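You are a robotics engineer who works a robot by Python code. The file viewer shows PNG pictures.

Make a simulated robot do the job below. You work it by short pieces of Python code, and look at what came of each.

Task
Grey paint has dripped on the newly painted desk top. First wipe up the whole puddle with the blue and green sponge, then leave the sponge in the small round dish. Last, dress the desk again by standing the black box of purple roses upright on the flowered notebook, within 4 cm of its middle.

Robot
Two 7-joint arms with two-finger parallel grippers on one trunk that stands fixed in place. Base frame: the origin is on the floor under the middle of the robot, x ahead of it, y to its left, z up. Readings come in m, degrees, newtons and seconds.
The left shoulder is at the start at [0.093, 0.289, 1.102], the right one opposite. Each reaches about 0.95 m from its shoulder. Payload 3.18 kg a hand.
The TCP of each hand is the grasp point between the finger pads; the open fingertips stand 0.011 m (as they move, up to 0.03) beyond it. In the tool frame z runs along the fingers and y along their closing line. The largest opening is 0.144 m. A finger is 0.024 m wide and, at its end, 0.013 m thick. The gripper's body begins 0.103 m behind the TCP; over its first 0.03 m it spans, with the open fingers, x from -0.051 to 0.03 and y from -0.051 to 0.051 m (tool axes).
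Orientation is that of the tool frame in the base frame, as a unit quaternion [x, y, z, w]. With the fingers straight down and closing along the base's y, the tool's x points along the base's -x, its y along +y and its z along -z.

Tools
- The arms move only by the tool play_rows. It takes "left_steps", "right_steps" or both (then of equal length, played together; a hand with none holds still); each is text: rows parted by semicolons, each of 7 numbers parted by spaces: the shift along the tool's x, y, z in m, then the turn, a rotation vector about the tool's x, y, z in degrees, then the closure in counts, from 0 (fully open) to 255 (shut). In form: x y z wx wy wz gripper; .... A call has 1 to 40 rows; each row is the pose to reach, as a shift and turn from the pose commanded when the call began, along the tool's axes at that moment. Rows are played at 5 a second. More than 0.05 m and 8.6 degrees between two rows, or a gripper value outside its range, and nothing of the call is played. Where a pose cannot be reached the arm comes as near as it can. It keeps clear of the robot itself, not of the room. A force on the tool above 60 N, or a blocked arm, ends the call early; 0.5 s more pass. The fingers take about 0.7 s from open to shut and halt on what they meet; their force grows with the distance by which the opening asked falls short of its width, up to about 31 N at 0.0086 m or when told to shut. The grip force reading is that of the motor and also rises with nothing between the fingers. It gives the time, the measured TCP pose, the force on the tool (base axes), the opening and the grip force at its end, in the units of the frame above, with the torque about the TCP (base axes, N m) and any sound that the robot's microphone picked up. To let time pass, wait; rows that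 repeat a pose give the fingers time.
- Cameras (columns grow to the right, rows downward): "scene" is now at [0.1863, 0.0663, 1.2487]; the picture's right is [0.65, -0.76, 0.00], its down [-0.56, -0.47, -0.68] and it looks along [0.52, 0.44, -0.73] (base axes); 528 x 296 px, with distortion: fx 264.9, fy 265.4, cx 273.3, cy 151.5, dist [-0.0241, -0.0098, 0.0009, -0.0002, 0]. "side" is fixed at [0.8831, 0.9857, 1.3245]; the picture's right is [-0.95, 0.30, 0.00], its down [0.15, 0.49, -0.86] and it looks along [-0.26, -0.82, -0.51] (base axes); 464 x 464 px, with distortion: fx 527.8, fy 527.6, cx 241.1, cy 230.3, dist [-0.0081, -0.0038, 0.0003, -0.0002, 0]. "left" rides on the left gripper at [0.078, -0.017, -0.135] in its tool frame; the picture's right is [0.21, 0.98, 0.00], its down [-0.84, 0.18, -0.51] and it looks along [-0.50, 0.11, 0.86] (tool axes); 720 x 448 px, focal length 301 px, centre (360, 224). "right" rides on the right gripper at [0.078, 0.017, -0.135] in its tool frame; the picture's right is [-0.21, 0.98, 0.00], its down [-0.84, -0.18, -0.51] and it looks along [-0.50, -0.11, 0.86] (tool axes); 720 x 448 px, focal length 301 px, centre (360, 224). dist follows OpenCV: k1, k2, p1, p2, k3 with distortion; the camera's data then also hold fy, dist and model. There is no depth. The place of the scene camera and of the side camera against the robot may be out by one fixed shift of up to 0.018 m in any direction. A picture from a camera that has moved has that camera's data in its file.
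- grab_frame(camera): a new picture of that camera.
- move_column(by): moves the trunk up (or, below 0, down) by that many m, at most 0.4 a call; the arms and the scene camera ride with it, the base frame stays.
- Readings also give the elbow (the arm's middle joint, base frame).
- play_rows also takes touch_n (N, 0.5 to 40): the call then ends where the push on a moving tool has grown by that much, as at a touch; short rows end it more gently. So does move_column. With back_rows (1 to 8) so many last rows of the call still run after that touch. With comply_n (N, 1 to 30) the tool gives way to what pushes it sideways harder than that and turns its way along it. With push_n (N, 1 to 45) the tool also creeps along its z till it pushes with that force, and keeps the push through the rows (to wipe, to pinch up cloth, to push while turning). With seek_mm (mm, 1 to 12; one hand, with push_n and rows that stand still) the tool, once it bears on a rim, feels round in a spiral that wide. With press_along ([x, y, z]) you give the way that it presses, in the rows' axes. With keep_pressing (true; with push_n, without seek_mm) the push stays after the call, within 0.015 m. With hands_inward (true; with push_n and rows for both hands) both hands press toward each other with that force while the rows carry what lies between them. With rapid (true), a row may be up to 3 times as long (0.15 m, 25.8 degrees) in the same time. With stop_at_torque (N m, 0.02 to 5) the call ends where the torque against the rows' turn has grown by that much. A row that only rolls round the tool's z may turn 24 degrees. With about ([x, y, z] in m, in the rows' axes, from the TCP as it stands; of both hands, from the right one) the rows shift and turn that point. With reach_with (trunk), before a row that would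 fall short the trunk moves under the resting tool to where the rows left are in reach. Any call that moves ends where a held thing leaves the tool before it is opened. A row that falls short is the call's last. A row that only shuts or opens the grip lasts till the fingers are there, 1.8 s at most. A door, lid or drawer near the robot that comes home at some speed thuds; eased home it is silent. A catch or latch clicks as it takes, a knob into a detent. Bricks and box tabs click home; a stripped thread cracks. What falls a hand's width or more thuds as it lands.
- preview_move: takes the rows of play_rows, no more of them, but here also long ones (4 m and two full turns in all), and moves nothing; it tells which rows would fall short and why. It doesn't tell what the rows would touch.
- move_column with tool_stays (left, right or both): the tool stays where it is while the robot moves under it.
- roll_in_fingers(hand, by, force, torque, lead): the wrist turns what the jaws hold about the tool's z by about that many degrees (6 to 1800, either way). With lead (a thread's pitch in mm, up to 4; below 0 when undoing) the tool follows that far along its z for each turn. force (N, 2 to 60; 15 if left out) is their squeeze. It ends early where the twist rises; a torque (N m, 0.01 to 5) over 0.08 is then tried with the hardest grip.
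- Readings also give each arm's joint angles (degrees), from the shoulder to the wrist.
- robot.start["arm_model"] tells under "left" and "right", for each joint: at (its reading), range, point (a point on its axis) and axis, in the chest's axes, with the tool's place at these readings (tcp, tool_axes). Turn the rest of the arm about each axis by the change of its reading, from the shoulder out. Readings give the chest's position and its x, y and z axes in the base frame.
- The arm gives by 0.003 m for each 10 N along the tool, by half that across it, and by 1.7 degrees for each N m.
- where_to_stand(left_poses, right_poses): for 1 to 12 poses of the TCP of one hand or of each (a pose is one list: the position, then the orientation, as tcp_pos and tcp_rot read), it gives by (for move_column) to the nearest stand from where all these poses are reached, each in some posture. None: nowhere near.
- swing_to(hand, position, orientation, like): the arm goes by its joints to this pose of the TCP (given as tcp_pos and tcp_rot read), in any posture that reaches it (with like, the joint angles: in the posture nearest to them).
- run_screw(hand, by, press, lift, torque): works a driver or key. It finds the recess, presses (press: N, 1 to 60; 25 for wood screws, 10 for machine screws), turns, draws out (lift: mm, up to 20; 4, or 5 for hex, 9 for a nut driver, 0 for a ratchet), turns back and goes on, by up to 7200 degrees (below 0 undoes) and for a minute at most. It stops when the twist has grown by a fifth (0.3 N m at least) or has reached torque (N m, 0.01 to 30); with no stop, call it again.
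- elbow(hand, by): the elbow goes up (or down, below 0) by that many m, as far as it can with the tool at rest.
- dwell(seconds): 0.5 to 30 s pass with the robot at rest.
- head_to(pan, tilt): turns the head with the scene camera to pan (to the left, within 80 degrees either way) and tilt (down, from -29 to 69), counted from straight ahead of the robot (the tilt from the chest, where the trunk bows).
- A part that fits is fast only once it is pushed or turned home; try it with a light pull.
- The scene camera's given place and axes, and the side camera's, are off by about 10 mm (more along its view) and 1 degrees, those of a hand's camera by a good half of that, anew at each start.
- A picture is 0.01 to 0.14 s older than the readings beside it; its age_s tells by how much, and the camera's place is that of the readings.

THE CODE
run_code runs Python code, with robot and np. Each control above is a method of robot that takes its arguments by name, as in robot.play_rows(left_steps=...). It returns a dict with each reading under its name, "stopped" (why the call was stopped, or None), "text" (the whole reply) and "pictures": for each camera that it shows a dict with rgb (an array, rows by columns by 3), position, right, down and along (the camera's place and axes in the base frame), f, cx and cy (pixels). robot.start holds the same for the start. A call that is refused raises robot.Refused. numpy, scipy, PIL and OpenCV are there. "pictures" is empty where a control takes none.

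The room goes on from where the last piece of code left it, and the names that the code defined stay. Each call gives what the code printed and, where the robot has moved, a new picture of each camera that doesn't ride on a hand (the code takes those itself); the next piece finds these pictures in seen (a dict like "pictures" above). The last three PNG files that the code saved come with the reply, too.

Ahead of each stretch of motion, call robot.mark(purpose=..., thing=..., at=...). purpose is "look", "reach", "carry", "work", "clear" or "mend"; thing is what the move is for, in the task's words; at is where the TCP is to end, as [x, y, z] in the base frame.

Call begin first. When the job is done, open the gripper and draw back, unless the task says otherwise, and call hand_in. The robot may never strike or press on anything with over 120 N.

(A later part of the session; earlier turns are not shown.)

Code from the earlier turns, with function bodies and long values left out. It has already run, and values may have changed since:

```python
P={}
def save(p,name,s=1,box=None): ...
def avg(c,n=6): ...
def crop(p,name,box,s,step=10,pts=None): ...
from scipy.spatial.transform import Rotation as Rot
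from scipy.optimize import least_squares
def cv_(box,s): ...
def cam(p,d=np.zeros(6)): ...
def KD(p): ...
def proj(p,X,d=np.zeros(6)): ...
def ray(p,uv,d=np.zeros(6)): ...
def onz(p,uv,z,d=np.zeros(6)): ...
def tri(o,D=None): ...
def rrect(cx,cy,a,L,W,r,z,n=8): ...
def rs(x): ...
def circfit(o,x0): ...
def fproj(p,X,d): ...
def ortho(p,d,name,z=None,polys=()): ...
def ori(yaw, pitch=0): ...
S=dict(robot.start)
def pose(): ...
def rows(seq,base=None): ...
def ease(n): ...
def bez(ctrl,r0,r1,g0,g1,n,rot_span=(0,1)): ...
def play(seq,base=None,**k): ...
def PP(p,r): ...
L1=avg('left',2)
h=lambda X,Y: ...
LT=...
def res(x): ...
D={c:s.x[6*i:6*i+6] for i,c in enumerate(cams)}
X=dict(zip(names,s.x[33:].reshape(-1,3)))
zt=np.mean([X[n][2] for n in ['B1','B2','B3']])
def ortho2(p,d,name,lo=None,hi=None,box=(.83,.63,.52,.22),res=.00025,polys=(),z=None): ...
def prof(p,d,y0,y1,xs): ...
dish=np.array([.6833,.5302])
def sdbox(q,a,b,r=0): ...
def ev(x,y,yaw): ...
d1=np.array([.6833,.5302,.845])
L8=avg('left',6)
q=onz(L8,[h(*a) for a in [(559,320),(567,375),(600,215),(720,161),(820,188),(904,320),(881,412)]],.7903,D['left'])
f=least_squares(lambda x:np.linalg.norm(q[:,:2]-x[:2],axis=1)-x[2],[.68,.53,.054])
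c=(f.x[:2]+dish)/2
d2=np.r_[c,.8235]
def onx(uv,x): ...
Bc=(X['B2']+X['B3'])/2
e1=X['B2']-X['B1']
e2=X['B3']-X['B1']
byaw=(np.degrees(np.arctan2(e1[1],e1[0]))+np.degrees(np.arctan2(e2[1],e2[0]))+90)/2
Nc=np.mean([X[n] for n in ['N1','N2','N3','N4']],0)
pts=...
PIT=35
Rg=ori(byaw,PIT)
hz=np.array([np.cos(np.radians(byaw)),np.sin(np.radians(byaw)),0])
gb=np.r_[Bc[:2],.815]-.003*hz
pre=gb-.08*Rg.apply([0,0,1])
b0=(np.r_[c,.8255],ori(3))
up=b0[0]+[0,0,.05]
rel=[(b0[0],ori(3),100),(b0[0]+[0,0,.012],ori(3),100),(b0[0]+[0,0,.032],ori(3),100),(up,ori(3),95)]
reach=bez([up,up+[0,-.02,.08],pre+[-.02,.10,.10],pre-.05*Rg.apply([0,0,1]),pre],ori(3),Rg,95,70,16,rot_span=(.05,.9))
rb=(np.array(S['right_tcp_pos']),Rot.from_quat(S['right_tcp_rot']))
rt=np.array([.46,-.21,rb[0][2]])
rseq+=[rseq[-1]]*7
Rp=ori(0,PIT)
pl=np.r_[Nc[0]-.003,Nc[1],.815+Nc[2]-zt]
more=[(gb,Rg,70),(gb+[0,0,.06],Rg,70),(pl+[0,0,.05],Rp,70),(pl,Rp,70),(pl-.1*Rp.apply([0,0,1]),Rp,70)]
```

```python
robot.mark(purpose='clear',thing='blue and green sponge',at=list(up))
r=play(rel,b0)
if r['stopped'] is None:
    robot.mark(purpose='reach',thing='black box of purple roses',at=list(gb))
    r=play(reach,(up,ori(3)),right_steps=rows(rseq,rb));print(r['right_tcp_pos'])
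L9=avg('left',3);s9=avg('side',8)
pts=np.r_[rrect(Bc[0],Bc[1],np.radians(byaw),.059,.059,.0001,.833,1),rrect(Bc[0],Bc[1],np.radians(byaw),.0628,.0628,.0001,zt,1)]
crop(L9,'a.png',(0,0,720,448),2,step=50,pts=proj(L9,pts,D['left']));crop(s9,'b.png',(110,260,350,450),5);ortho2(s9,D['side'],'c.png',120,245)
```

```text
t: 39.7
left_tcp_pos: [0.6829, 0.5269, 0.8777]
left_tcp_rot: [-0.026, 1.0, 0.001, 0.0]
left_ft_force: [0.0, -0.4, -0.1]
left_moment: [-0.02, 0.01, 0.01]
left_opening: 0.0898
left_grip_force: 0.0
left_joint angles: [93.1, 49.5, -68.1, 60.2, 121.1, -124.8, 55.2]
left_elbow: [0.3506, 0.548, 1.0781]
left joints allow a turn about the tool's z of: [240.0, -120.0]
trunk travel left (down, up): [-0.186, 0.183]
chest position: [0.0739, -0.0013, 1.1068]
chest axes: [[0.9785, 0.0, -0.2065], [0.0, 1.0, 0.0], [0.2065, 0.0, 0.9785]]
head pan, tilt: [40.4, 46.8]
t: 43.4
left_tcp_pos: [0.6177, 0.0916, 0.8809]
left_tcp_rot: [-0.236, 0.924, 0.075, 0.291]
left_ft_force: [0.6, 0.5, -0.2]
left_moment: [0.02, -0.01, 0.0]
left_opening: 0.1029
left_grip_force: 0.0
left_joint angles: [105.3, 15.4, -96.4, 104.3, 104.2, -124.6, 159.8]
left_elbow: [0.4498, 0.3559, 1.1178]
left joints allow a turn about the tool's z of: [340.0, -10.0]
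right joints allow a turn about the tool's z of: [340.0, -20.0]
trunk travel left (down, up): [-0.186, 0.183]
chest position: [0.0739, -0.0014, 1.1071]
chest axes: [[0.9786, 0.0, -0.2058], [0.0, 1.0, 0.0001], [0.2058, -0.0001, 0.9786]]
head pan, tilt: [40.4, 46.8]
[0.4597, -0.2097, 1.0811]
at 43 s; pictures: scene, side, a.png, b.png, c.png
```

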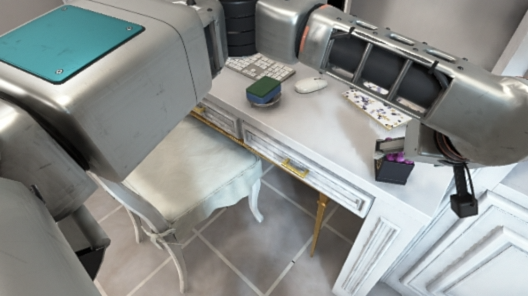

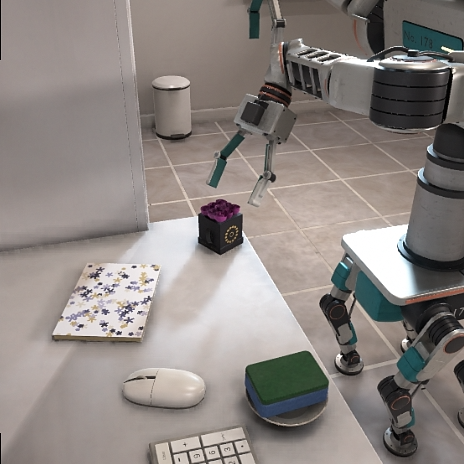

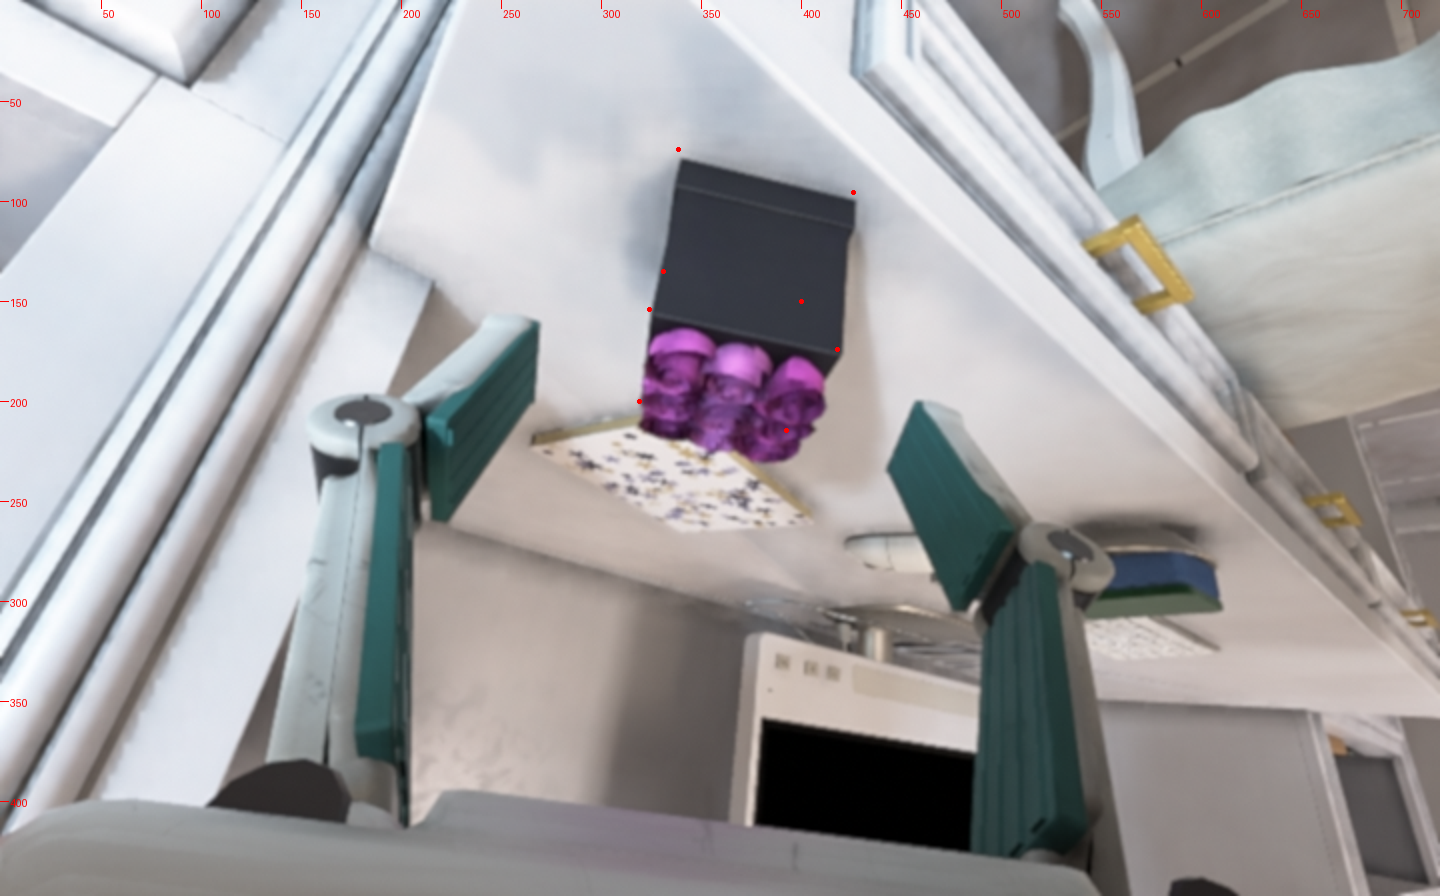

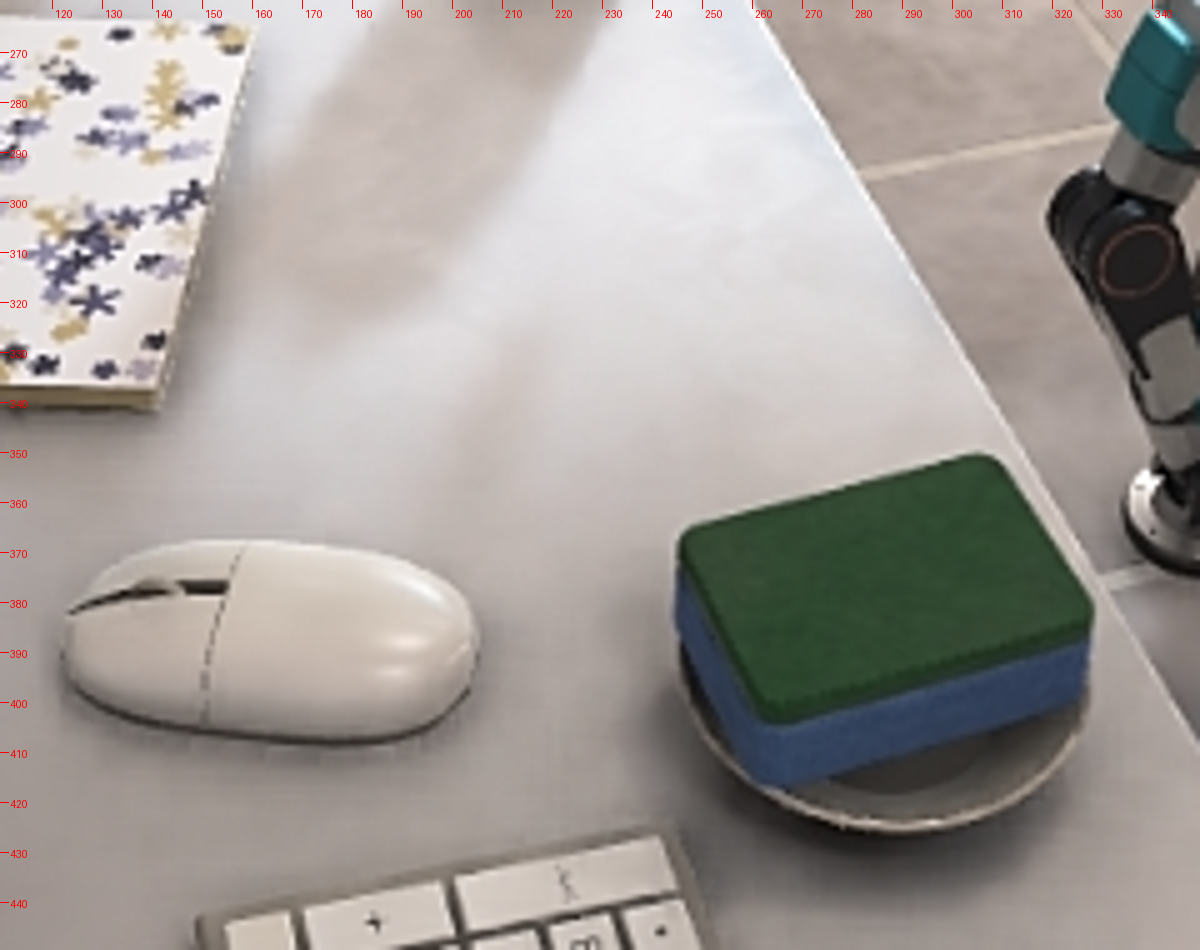

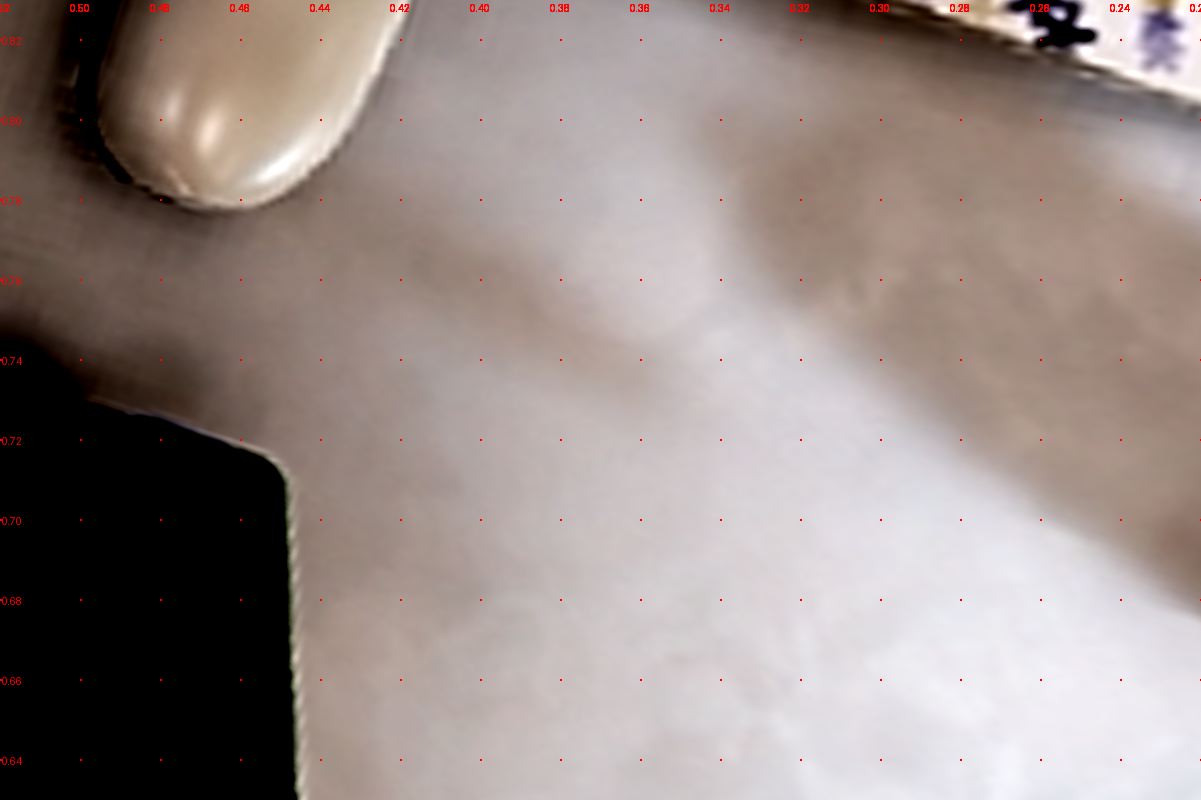

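```python
q=onz(L9,[h(681,158),h(855,201)],zt,D['left']);q2=onz(L9,[h(652,313),h(841,354)],.833,D['left']);lat=np.array([-hz[1],hz[0],0])
now=L9['position']-Rg.apply([.078,-.017,-.135]);print(now,pre)
off=np.mean((np.r_[q,q2]-Bc)@lat);print((np.r_[q,q2]-Bc)@lat,(np.r_[q,q2]-Bc)@hz)
gb2=gb+off*lat+.002*hz
seq=bez([now,gb2],Rg,Rg,70,95,6)+[(gb2,Rg,95),(gb2,Rg,161)]
robot.mark(purpose='reach',thing='black box of purple roses',at=list(gb2))
r=play(seq,(now,Rg))
L10=avg('left',3);crop(L10,'a.png',(0,0,720,448),2,step=50);crop(avg('side',3),'b.png',(170,150,300,280),7)
```

```text
[0.6189 0.0922 0.8801] [0.6169 0.0941 0.8805]
[-0.0301  0.0334 -0.0284  0.0314] [-0.0284 -0.0278 -0.0279 -0.0274]
t: 46.4
left_tcp_pos: [0.6566, 0.1209, 0.8163]
left_tcp_rot: [-0.238, 0.924, 0.077, 0.291]
left_ft_force: [0.4, -0.6, 0.5]
left_mean force: [0.0, -0.13, 0.35]
left_moment: [-0.01, -0.01, -0.01]
left_opening: 0.0599
left_grip_force: 18.0
left_joint angles: [96.6, 18.4, -96.4, 98.4, 90.4, -117.2, 149.4]
left_elbow: [0.4458, 0.3726, 1.0672]
left joints allow a turn about the tool's z of: [320.0, -20.0]
trunk travel left (down, up): [-0.186, 0.183]
chest position: [0.0737, -0.0013, 1.1071]
chest axes: [[0.9786, 0.0, -0.2056], [0.0, 1.0, 0.0], [0.2056, 0.0, 0.9786]]
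head pan, tilt: [40.4, 46.8]
at 46 s; pictures: scene, side, a.png, b.png
```

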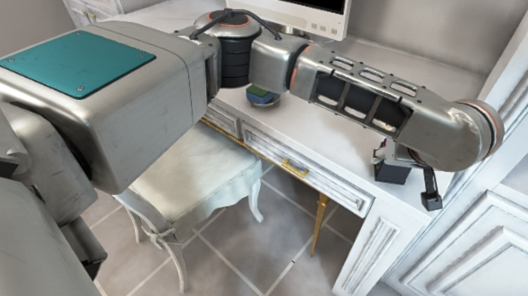

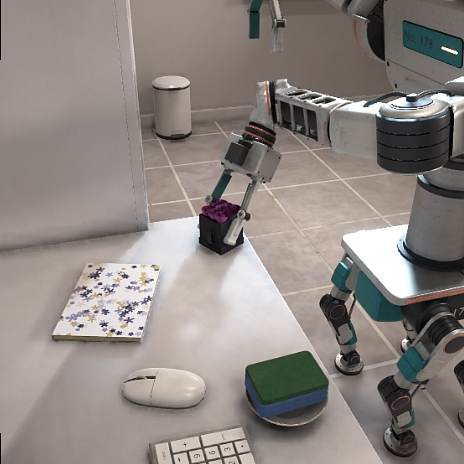

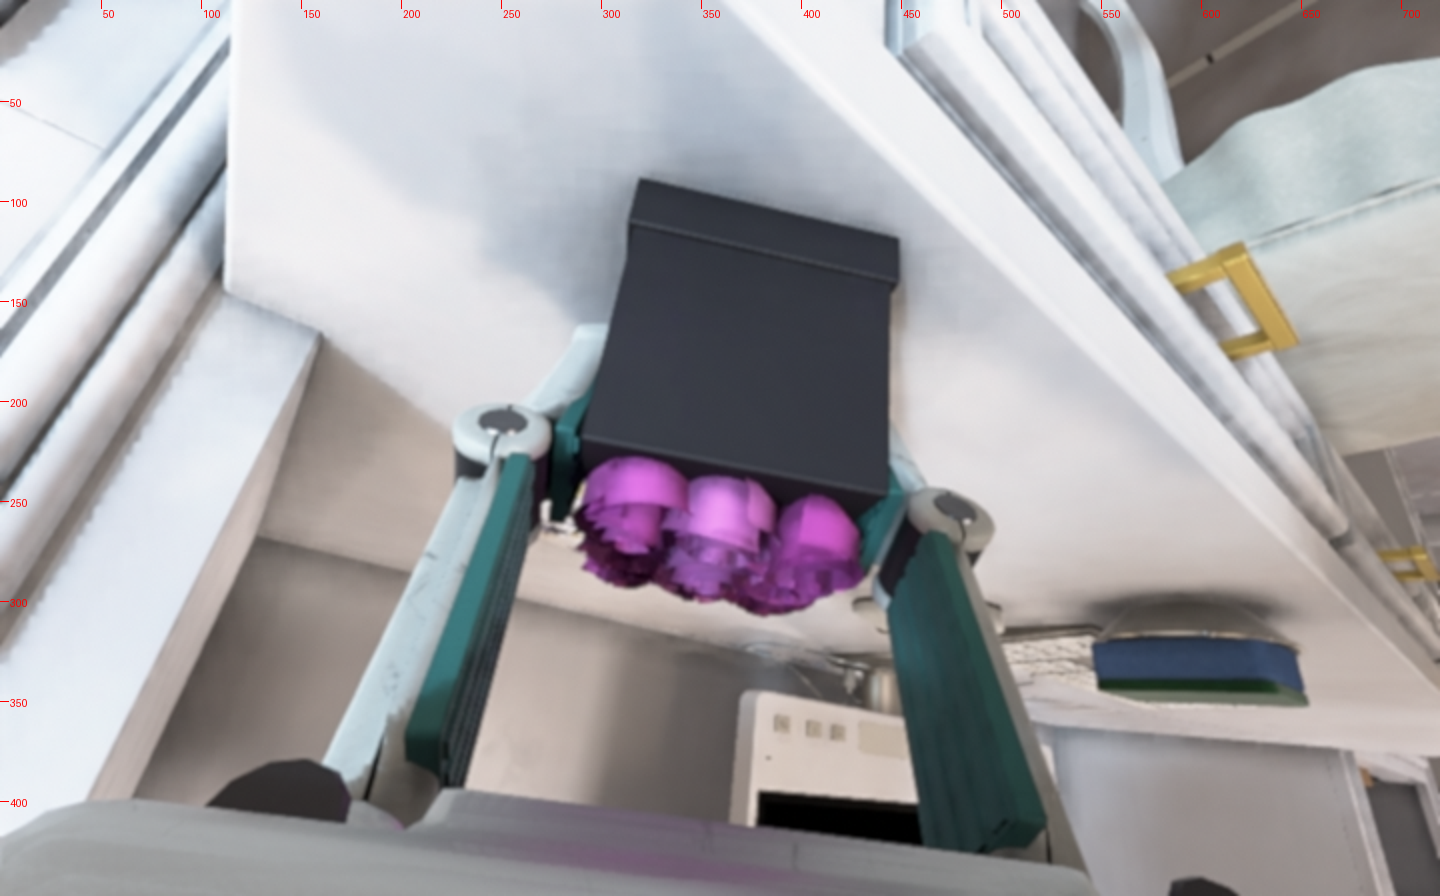

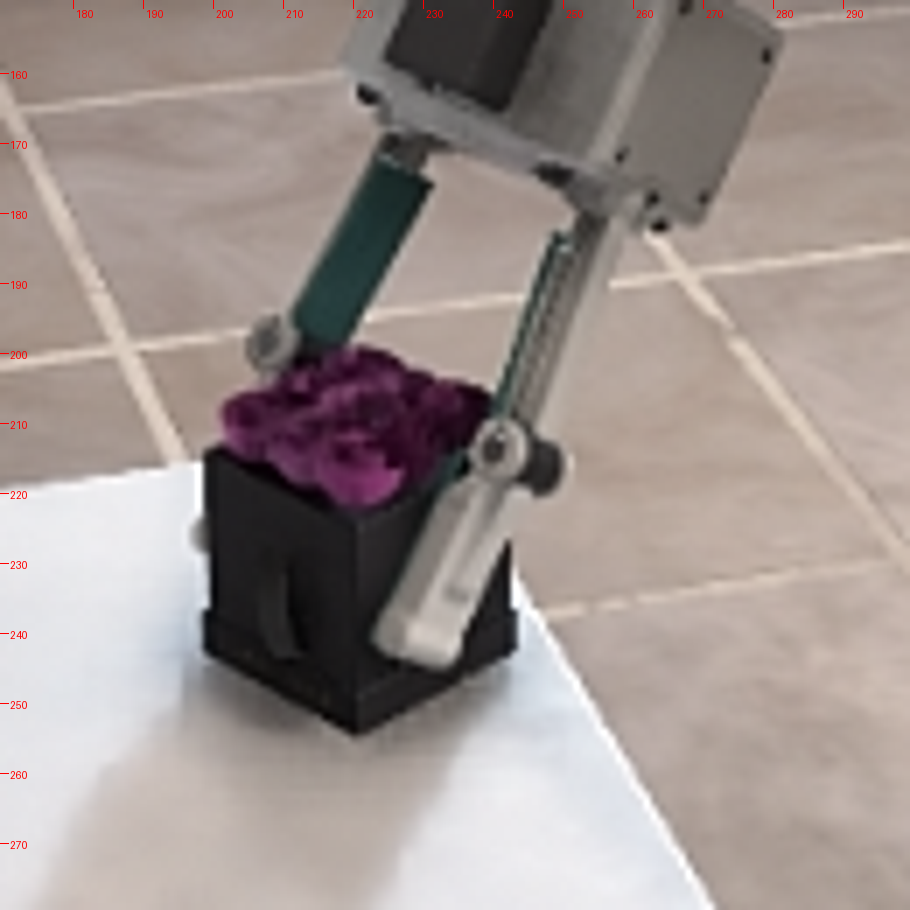

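```python
b0=(gb2+(pre-now),Rg)
pl=np.r_[Nc[0]-.003,Nc[1],b0[0][2]+Nc[2]-zt];ab=pl+[0,0,.014]
robot.mark(purpose='carry',thing='black box of purple roses',at=list(pl))
seq=bez([b0[0],b0[0]+[0,0,.09],ab+[-.01,-.005,.06],ab],Rg,Rp,161,161,15,rot_span=(.1,.9))
r=play(seq,b0)
L11=avg('left',1);crop(L11,'a.png',(0,0,720,448),2,step=50)
if r['stopped'] is None and r['left_opening']>.057:
    r=play(bez([ab,pl-[0,0,.005]],Rp,Rp,161,161,7),(ab,Rp),touch_n=2.5)
crop(avg('side',3),'b.png',(30,200,200,360),6,pts=proj(P['side'],Nc,D['side']));crop(avg('left',2),'c.png',(0,0,720,448),2,step=50)
```

```text
t: 49.8
left_tcp_pos: [0.8792, 0.245, 0.8403]
left_tcp_rot: [0.001, 0.953, 0.002, 0.303]
left_ft_force: [0.8, -1.0, -0.5]
left_moment: [-0.02, -0.01, 0.0]
left_opening: 0.0599
left_grip_force: 18.9
left_joint angles: [91.2, 22.8, -77.7, 57.0, 77.0, -73.6, 58.2]
left_elbow: [0.4349, 0.403, 1.0448]
left joints allow a turn about the tool's z of: [230.0, -120.0]
trunk travel left (down, up): [-0.186, 0.183]
chest position: [0.0739, -0.0013, 1.1071]
chest axes: [[0.9786, 0.0, -0.2059], [0.0, 1.0, 0.0], [0.2059, 0.0, 0.9786]]
head pan, tilt: [40.4, 46.8]
t: 51.6
left_tcp_pos: [0.8787, 0.2445, 0.8277]
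left_tcp_rot: [0.0, 0.953, 0.002, 0.302]
left_ft_force: [0.7, -0.6, 0.3]
left_moment: [-0.02, 0.04, -0.01]
left_opening: 0.0599
left_grip_force: 18.5
left_joint angles: [90.1, 22.5, -77.7, 56.3, 75.9, -72.2, 57.8]
left_elbow: [0.4354, 0.3983, 1.0374]
left joints allow a turn about the tool's z of: [230.0, -120.0]
trunk travel left (down, up): [-0.186, 0.183]
chest position: [0.0736, -0.0013, 1.1071]
chest axes: [[0.9786, 0.0, -0.2057], [0.0, 1.0, 0.0], [0.2057, 0.0, 0.9786]]
head pan, tilt: [40.4, 46.8]
stopped in row 7 (left hand): the force on the tool changed by as much as was asked; the commanded pose now lies on the row's line, as far along as the tool got
at 52 s; pictures: scene, side, a.png, b.png, c.png
```

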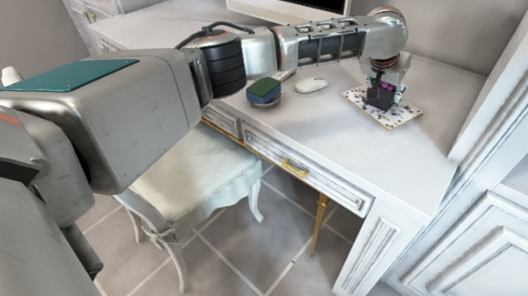

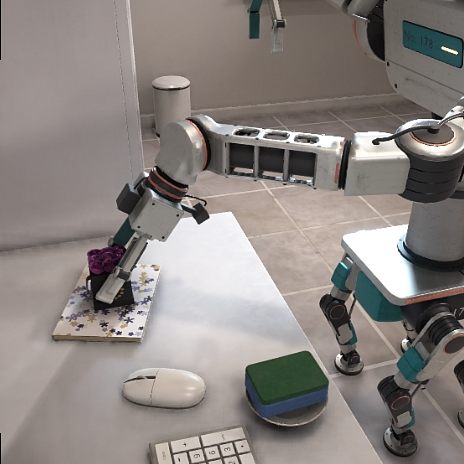

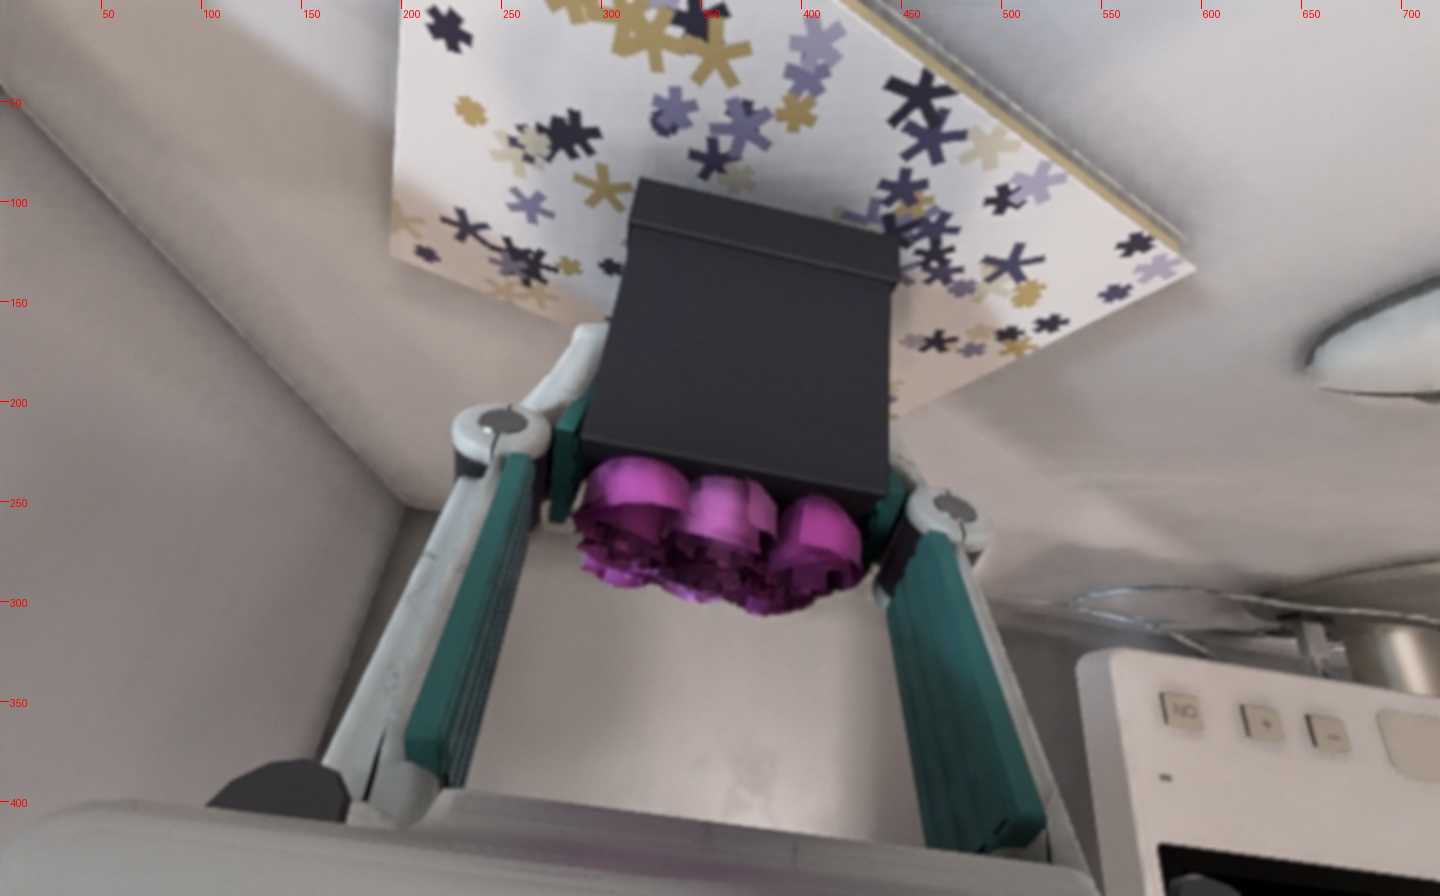

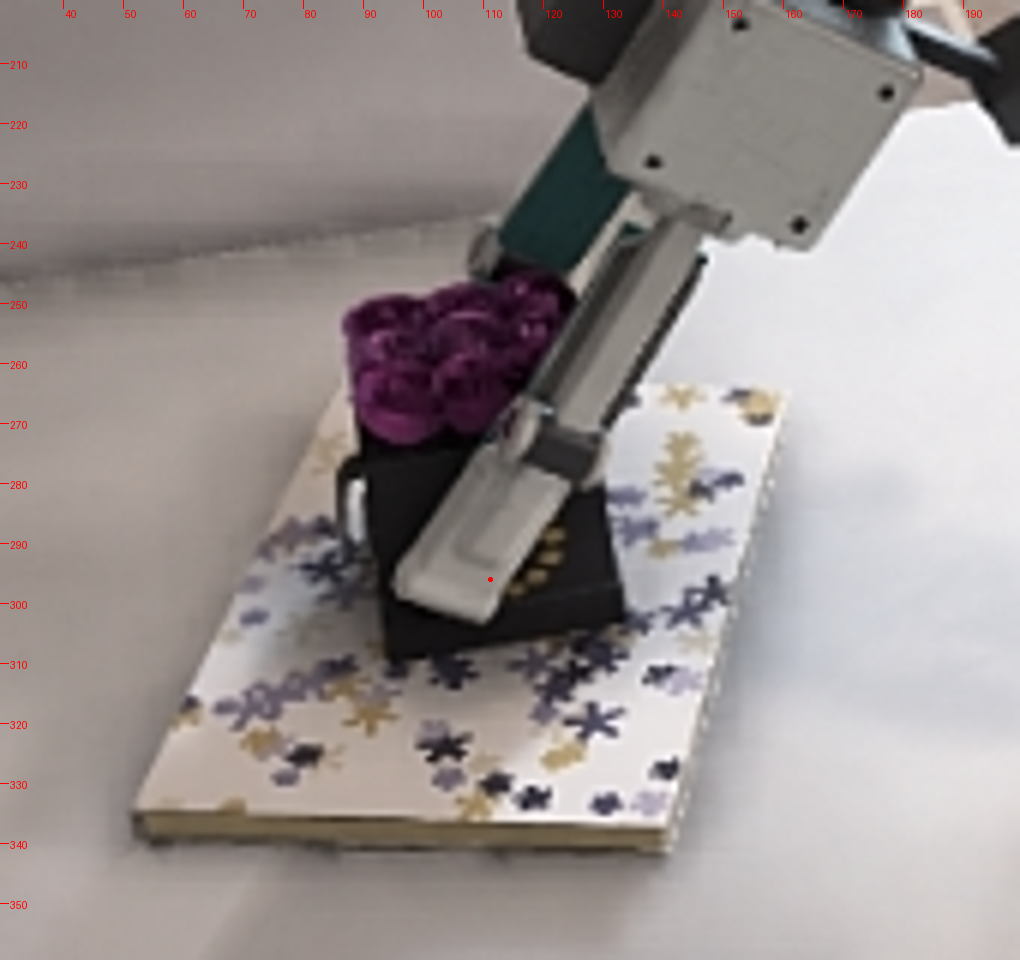

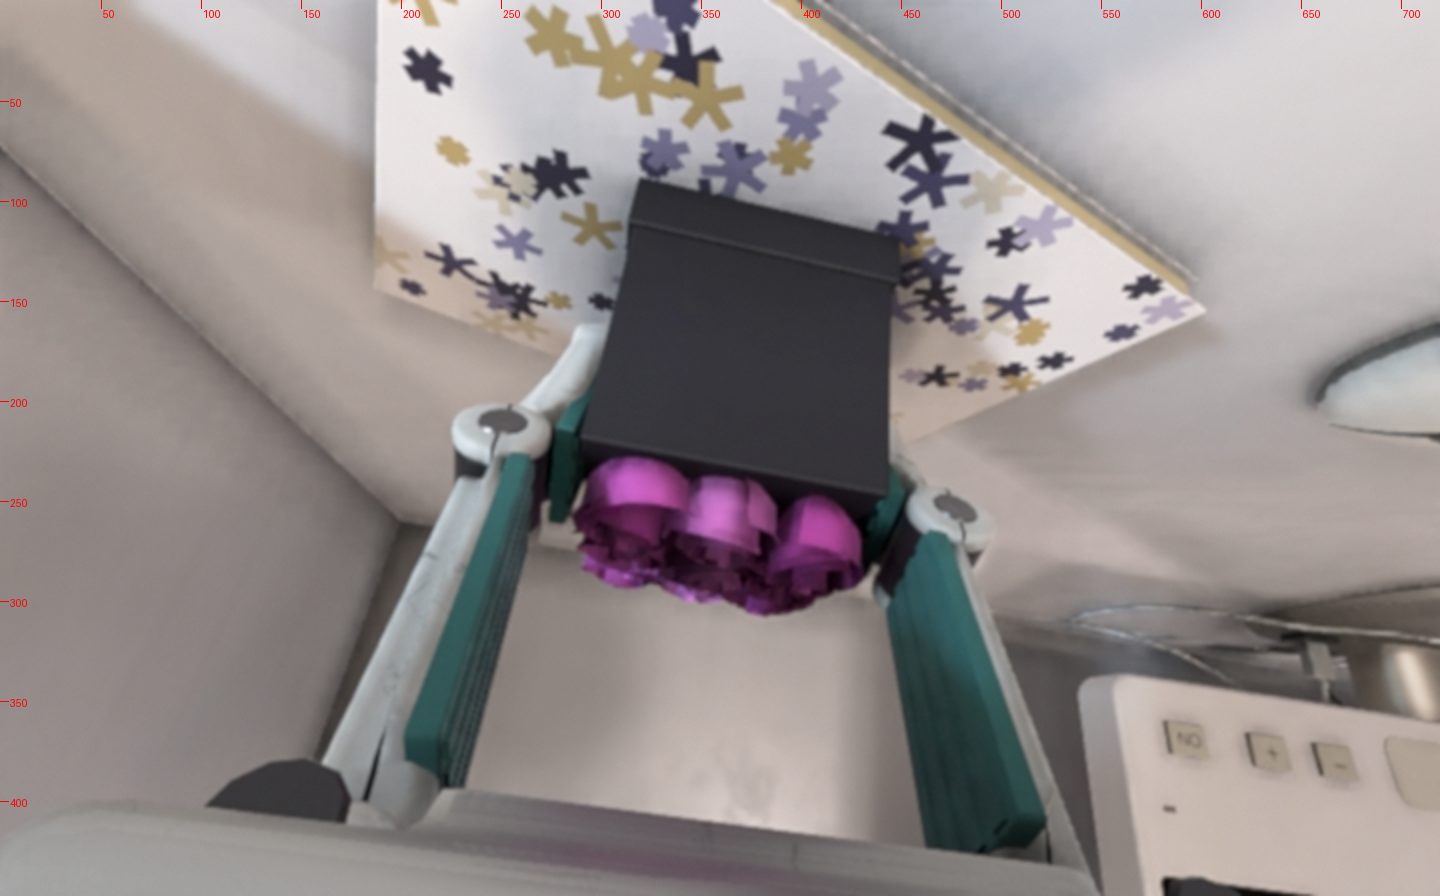

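```python
p0=np.array(S['left_tcp_pos']);zb=Rp.apply([0,0,1]);end=p0-.19*zb
robot.mark(purpose='clear',thing='black box of purple roses',at=list(end))
r=play([(p0,Rp,80)]+bez([p0,end],Rp,Rp,80,0,8),(p0,Rp))
sF=avg('side',6);cF=avg('scene',6);LF=avg('left',3)
pts=np.r_[rrect(Nc[0],Nc[1],0,.0628,.0628,.0001,Nc[2],1),rrect(Nc[0],Nc[1],0,.059,.059,.0001,Nc[2]+.066,1),[X[n] for n in ['N1','N2','N3','N4']]]
crop(sF,'a.png',(30,220,350,464),4,pts=proj(sF,pts,D['side']));crop(LF,'b.png',(0,0,720,448),2,step=50,pts=proj(LF,pts,D['left']));crop(cF,'c.png',(235,65,435,195),6)
```

```text
t: 54.3
left_tcp_pos: [0.7694, 0.2447, 0.9835]
left_tcp_rot: [-0.001, 0.953, -0.001, 0.304]
left_ft_force: [-0.2, 0.9, 0.3]
left_moment: [0.02, -0.01, -0.03]
left_opening: 0.144
left_grip_force: 0.0
left_joint angles: [101.9, 37.4, -76.3, 89.9, 92.1, -97.6, 81.0]
left_elbow: [0.4041, 0.4859, 1.1128]
left joints allow a turn about the tool's z of: [250.0, -90.0]
trunk travel left (down, up): [-0.186, 0.183]
chest position: [0.074, -0.0013, 1.1065]
chest axes: [[0.9783, 0.0, -0.2072], [0.0, 1.0, 0.0], [0.2072, 0.0, 0.9783]]
head pan, tilt: [40.4, 46.8]
at 54 s; pictures: scene, side, a.png, b.png, c.png
```

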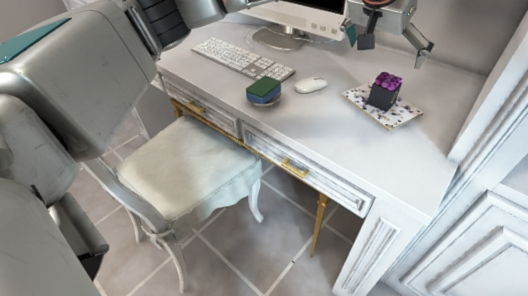

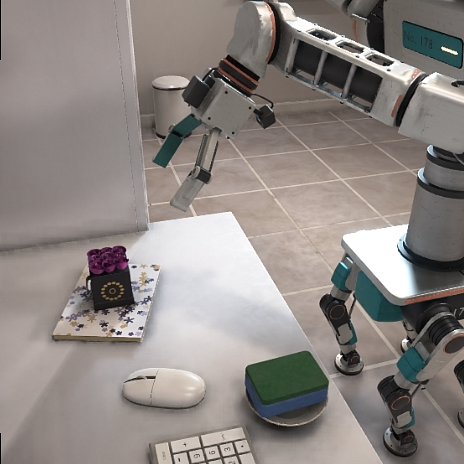

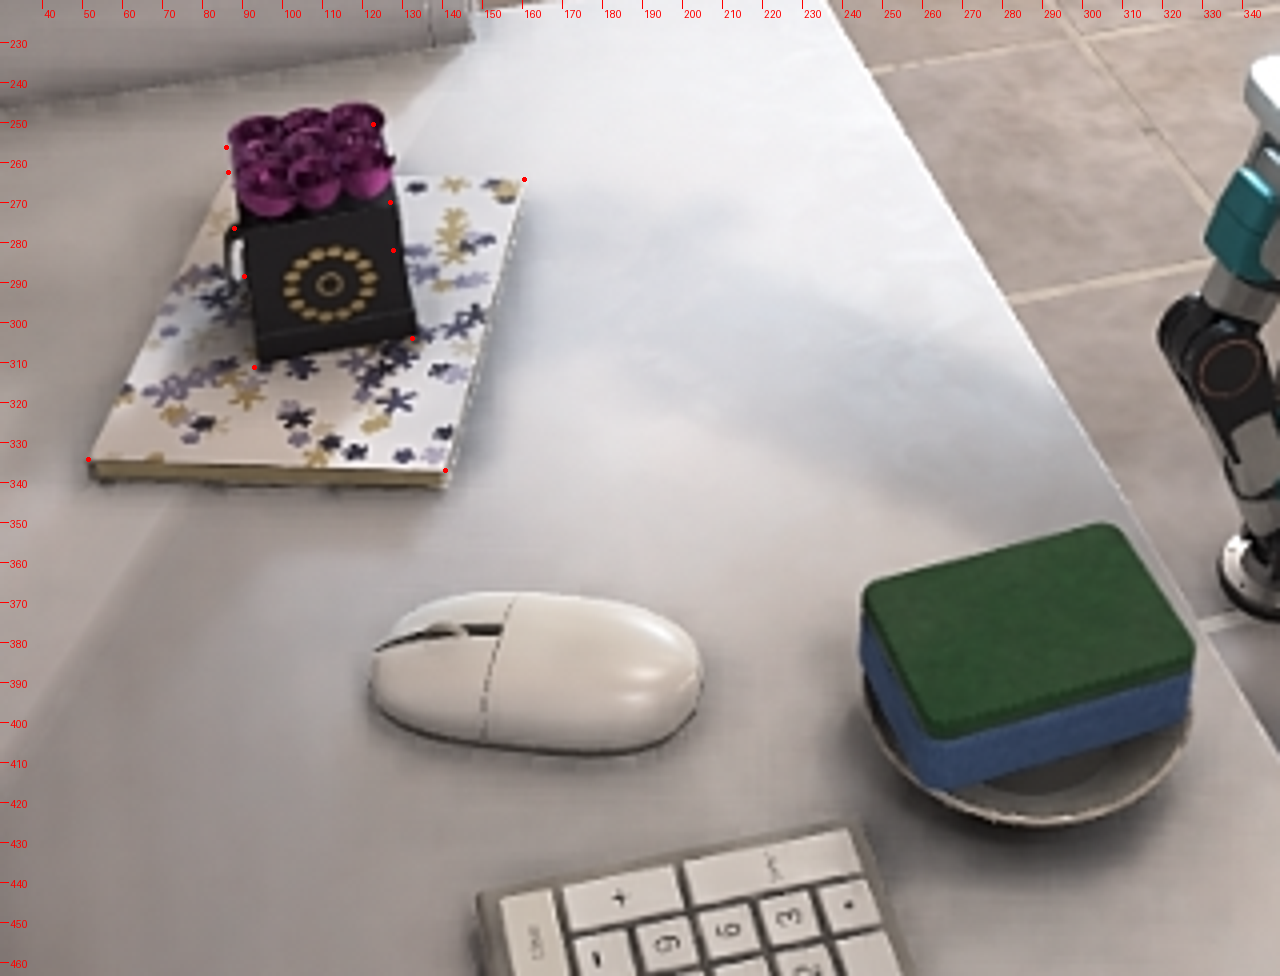

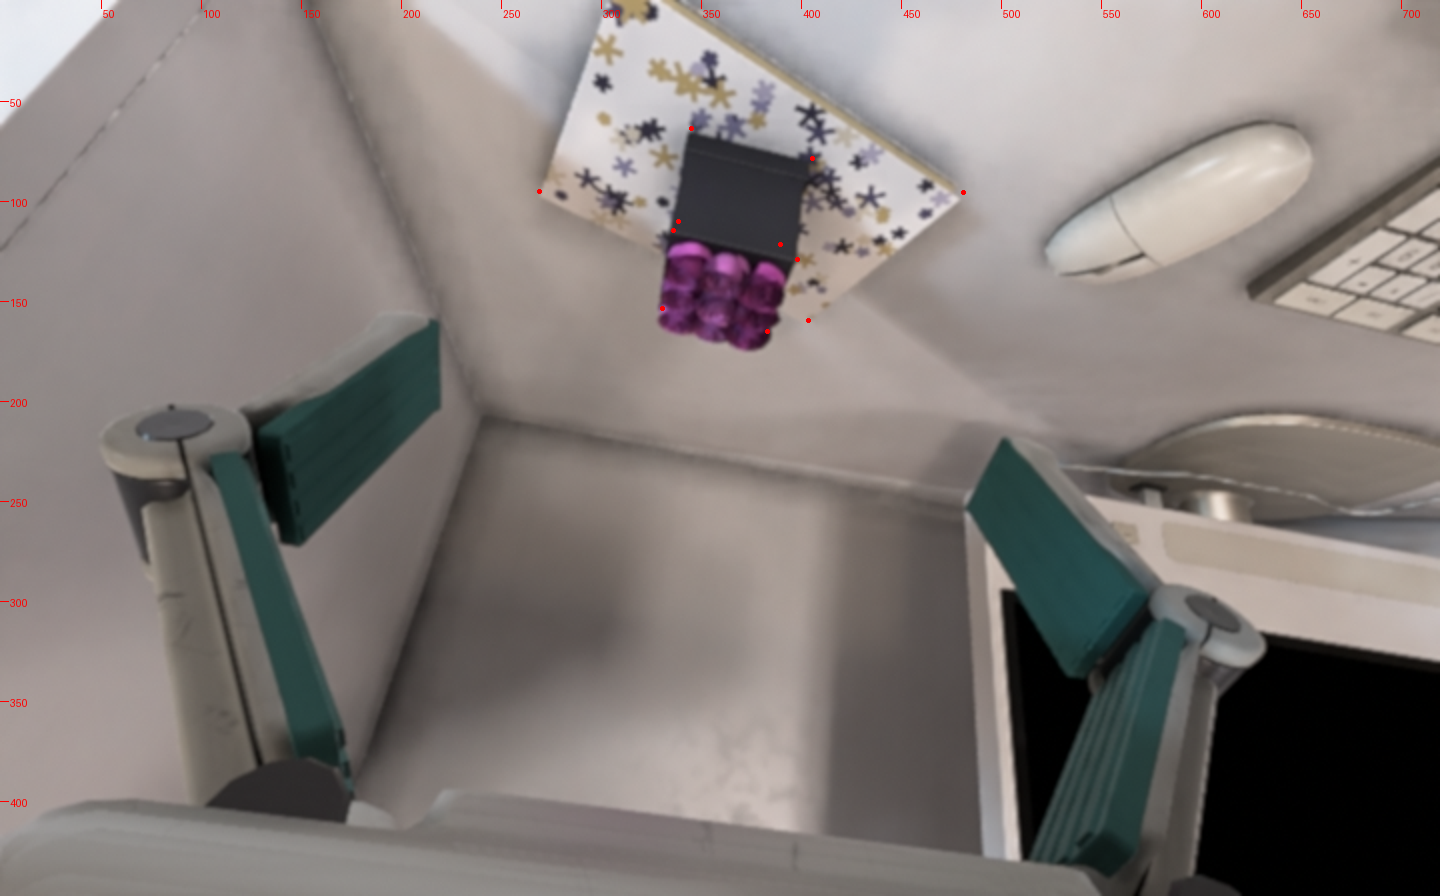

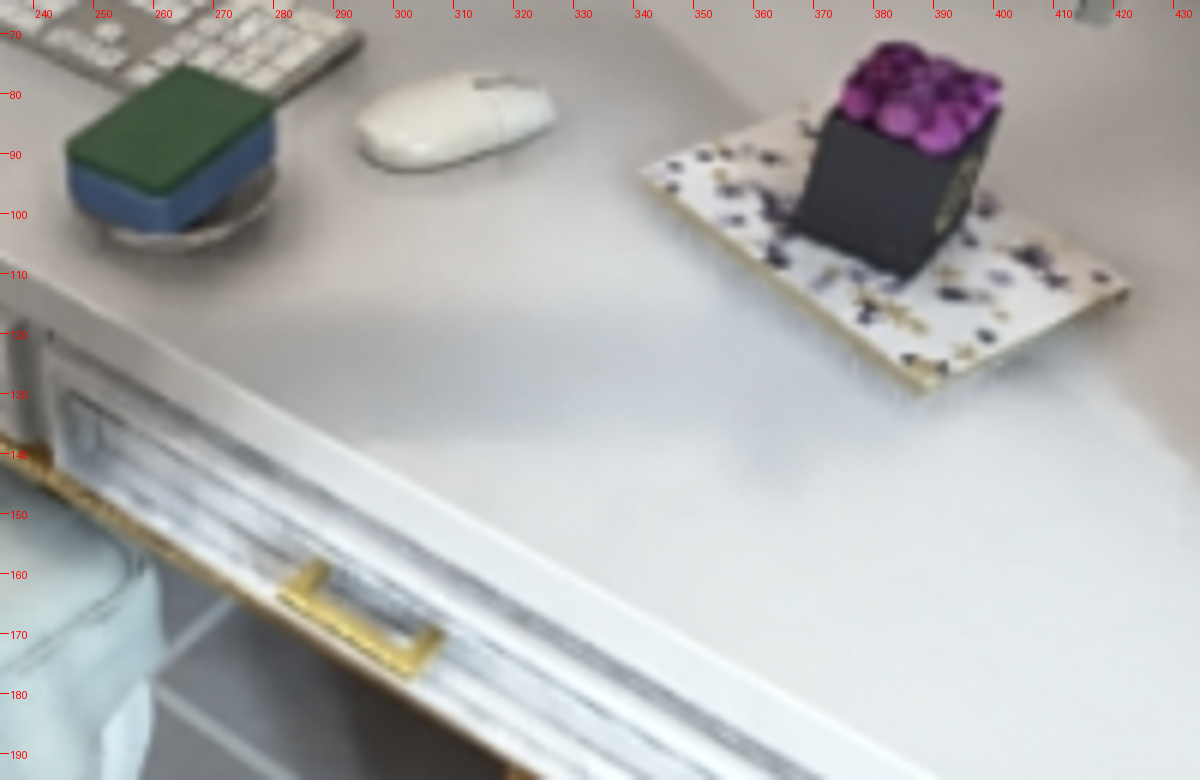

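Request:
hand_in()

```text
Handed in.
```

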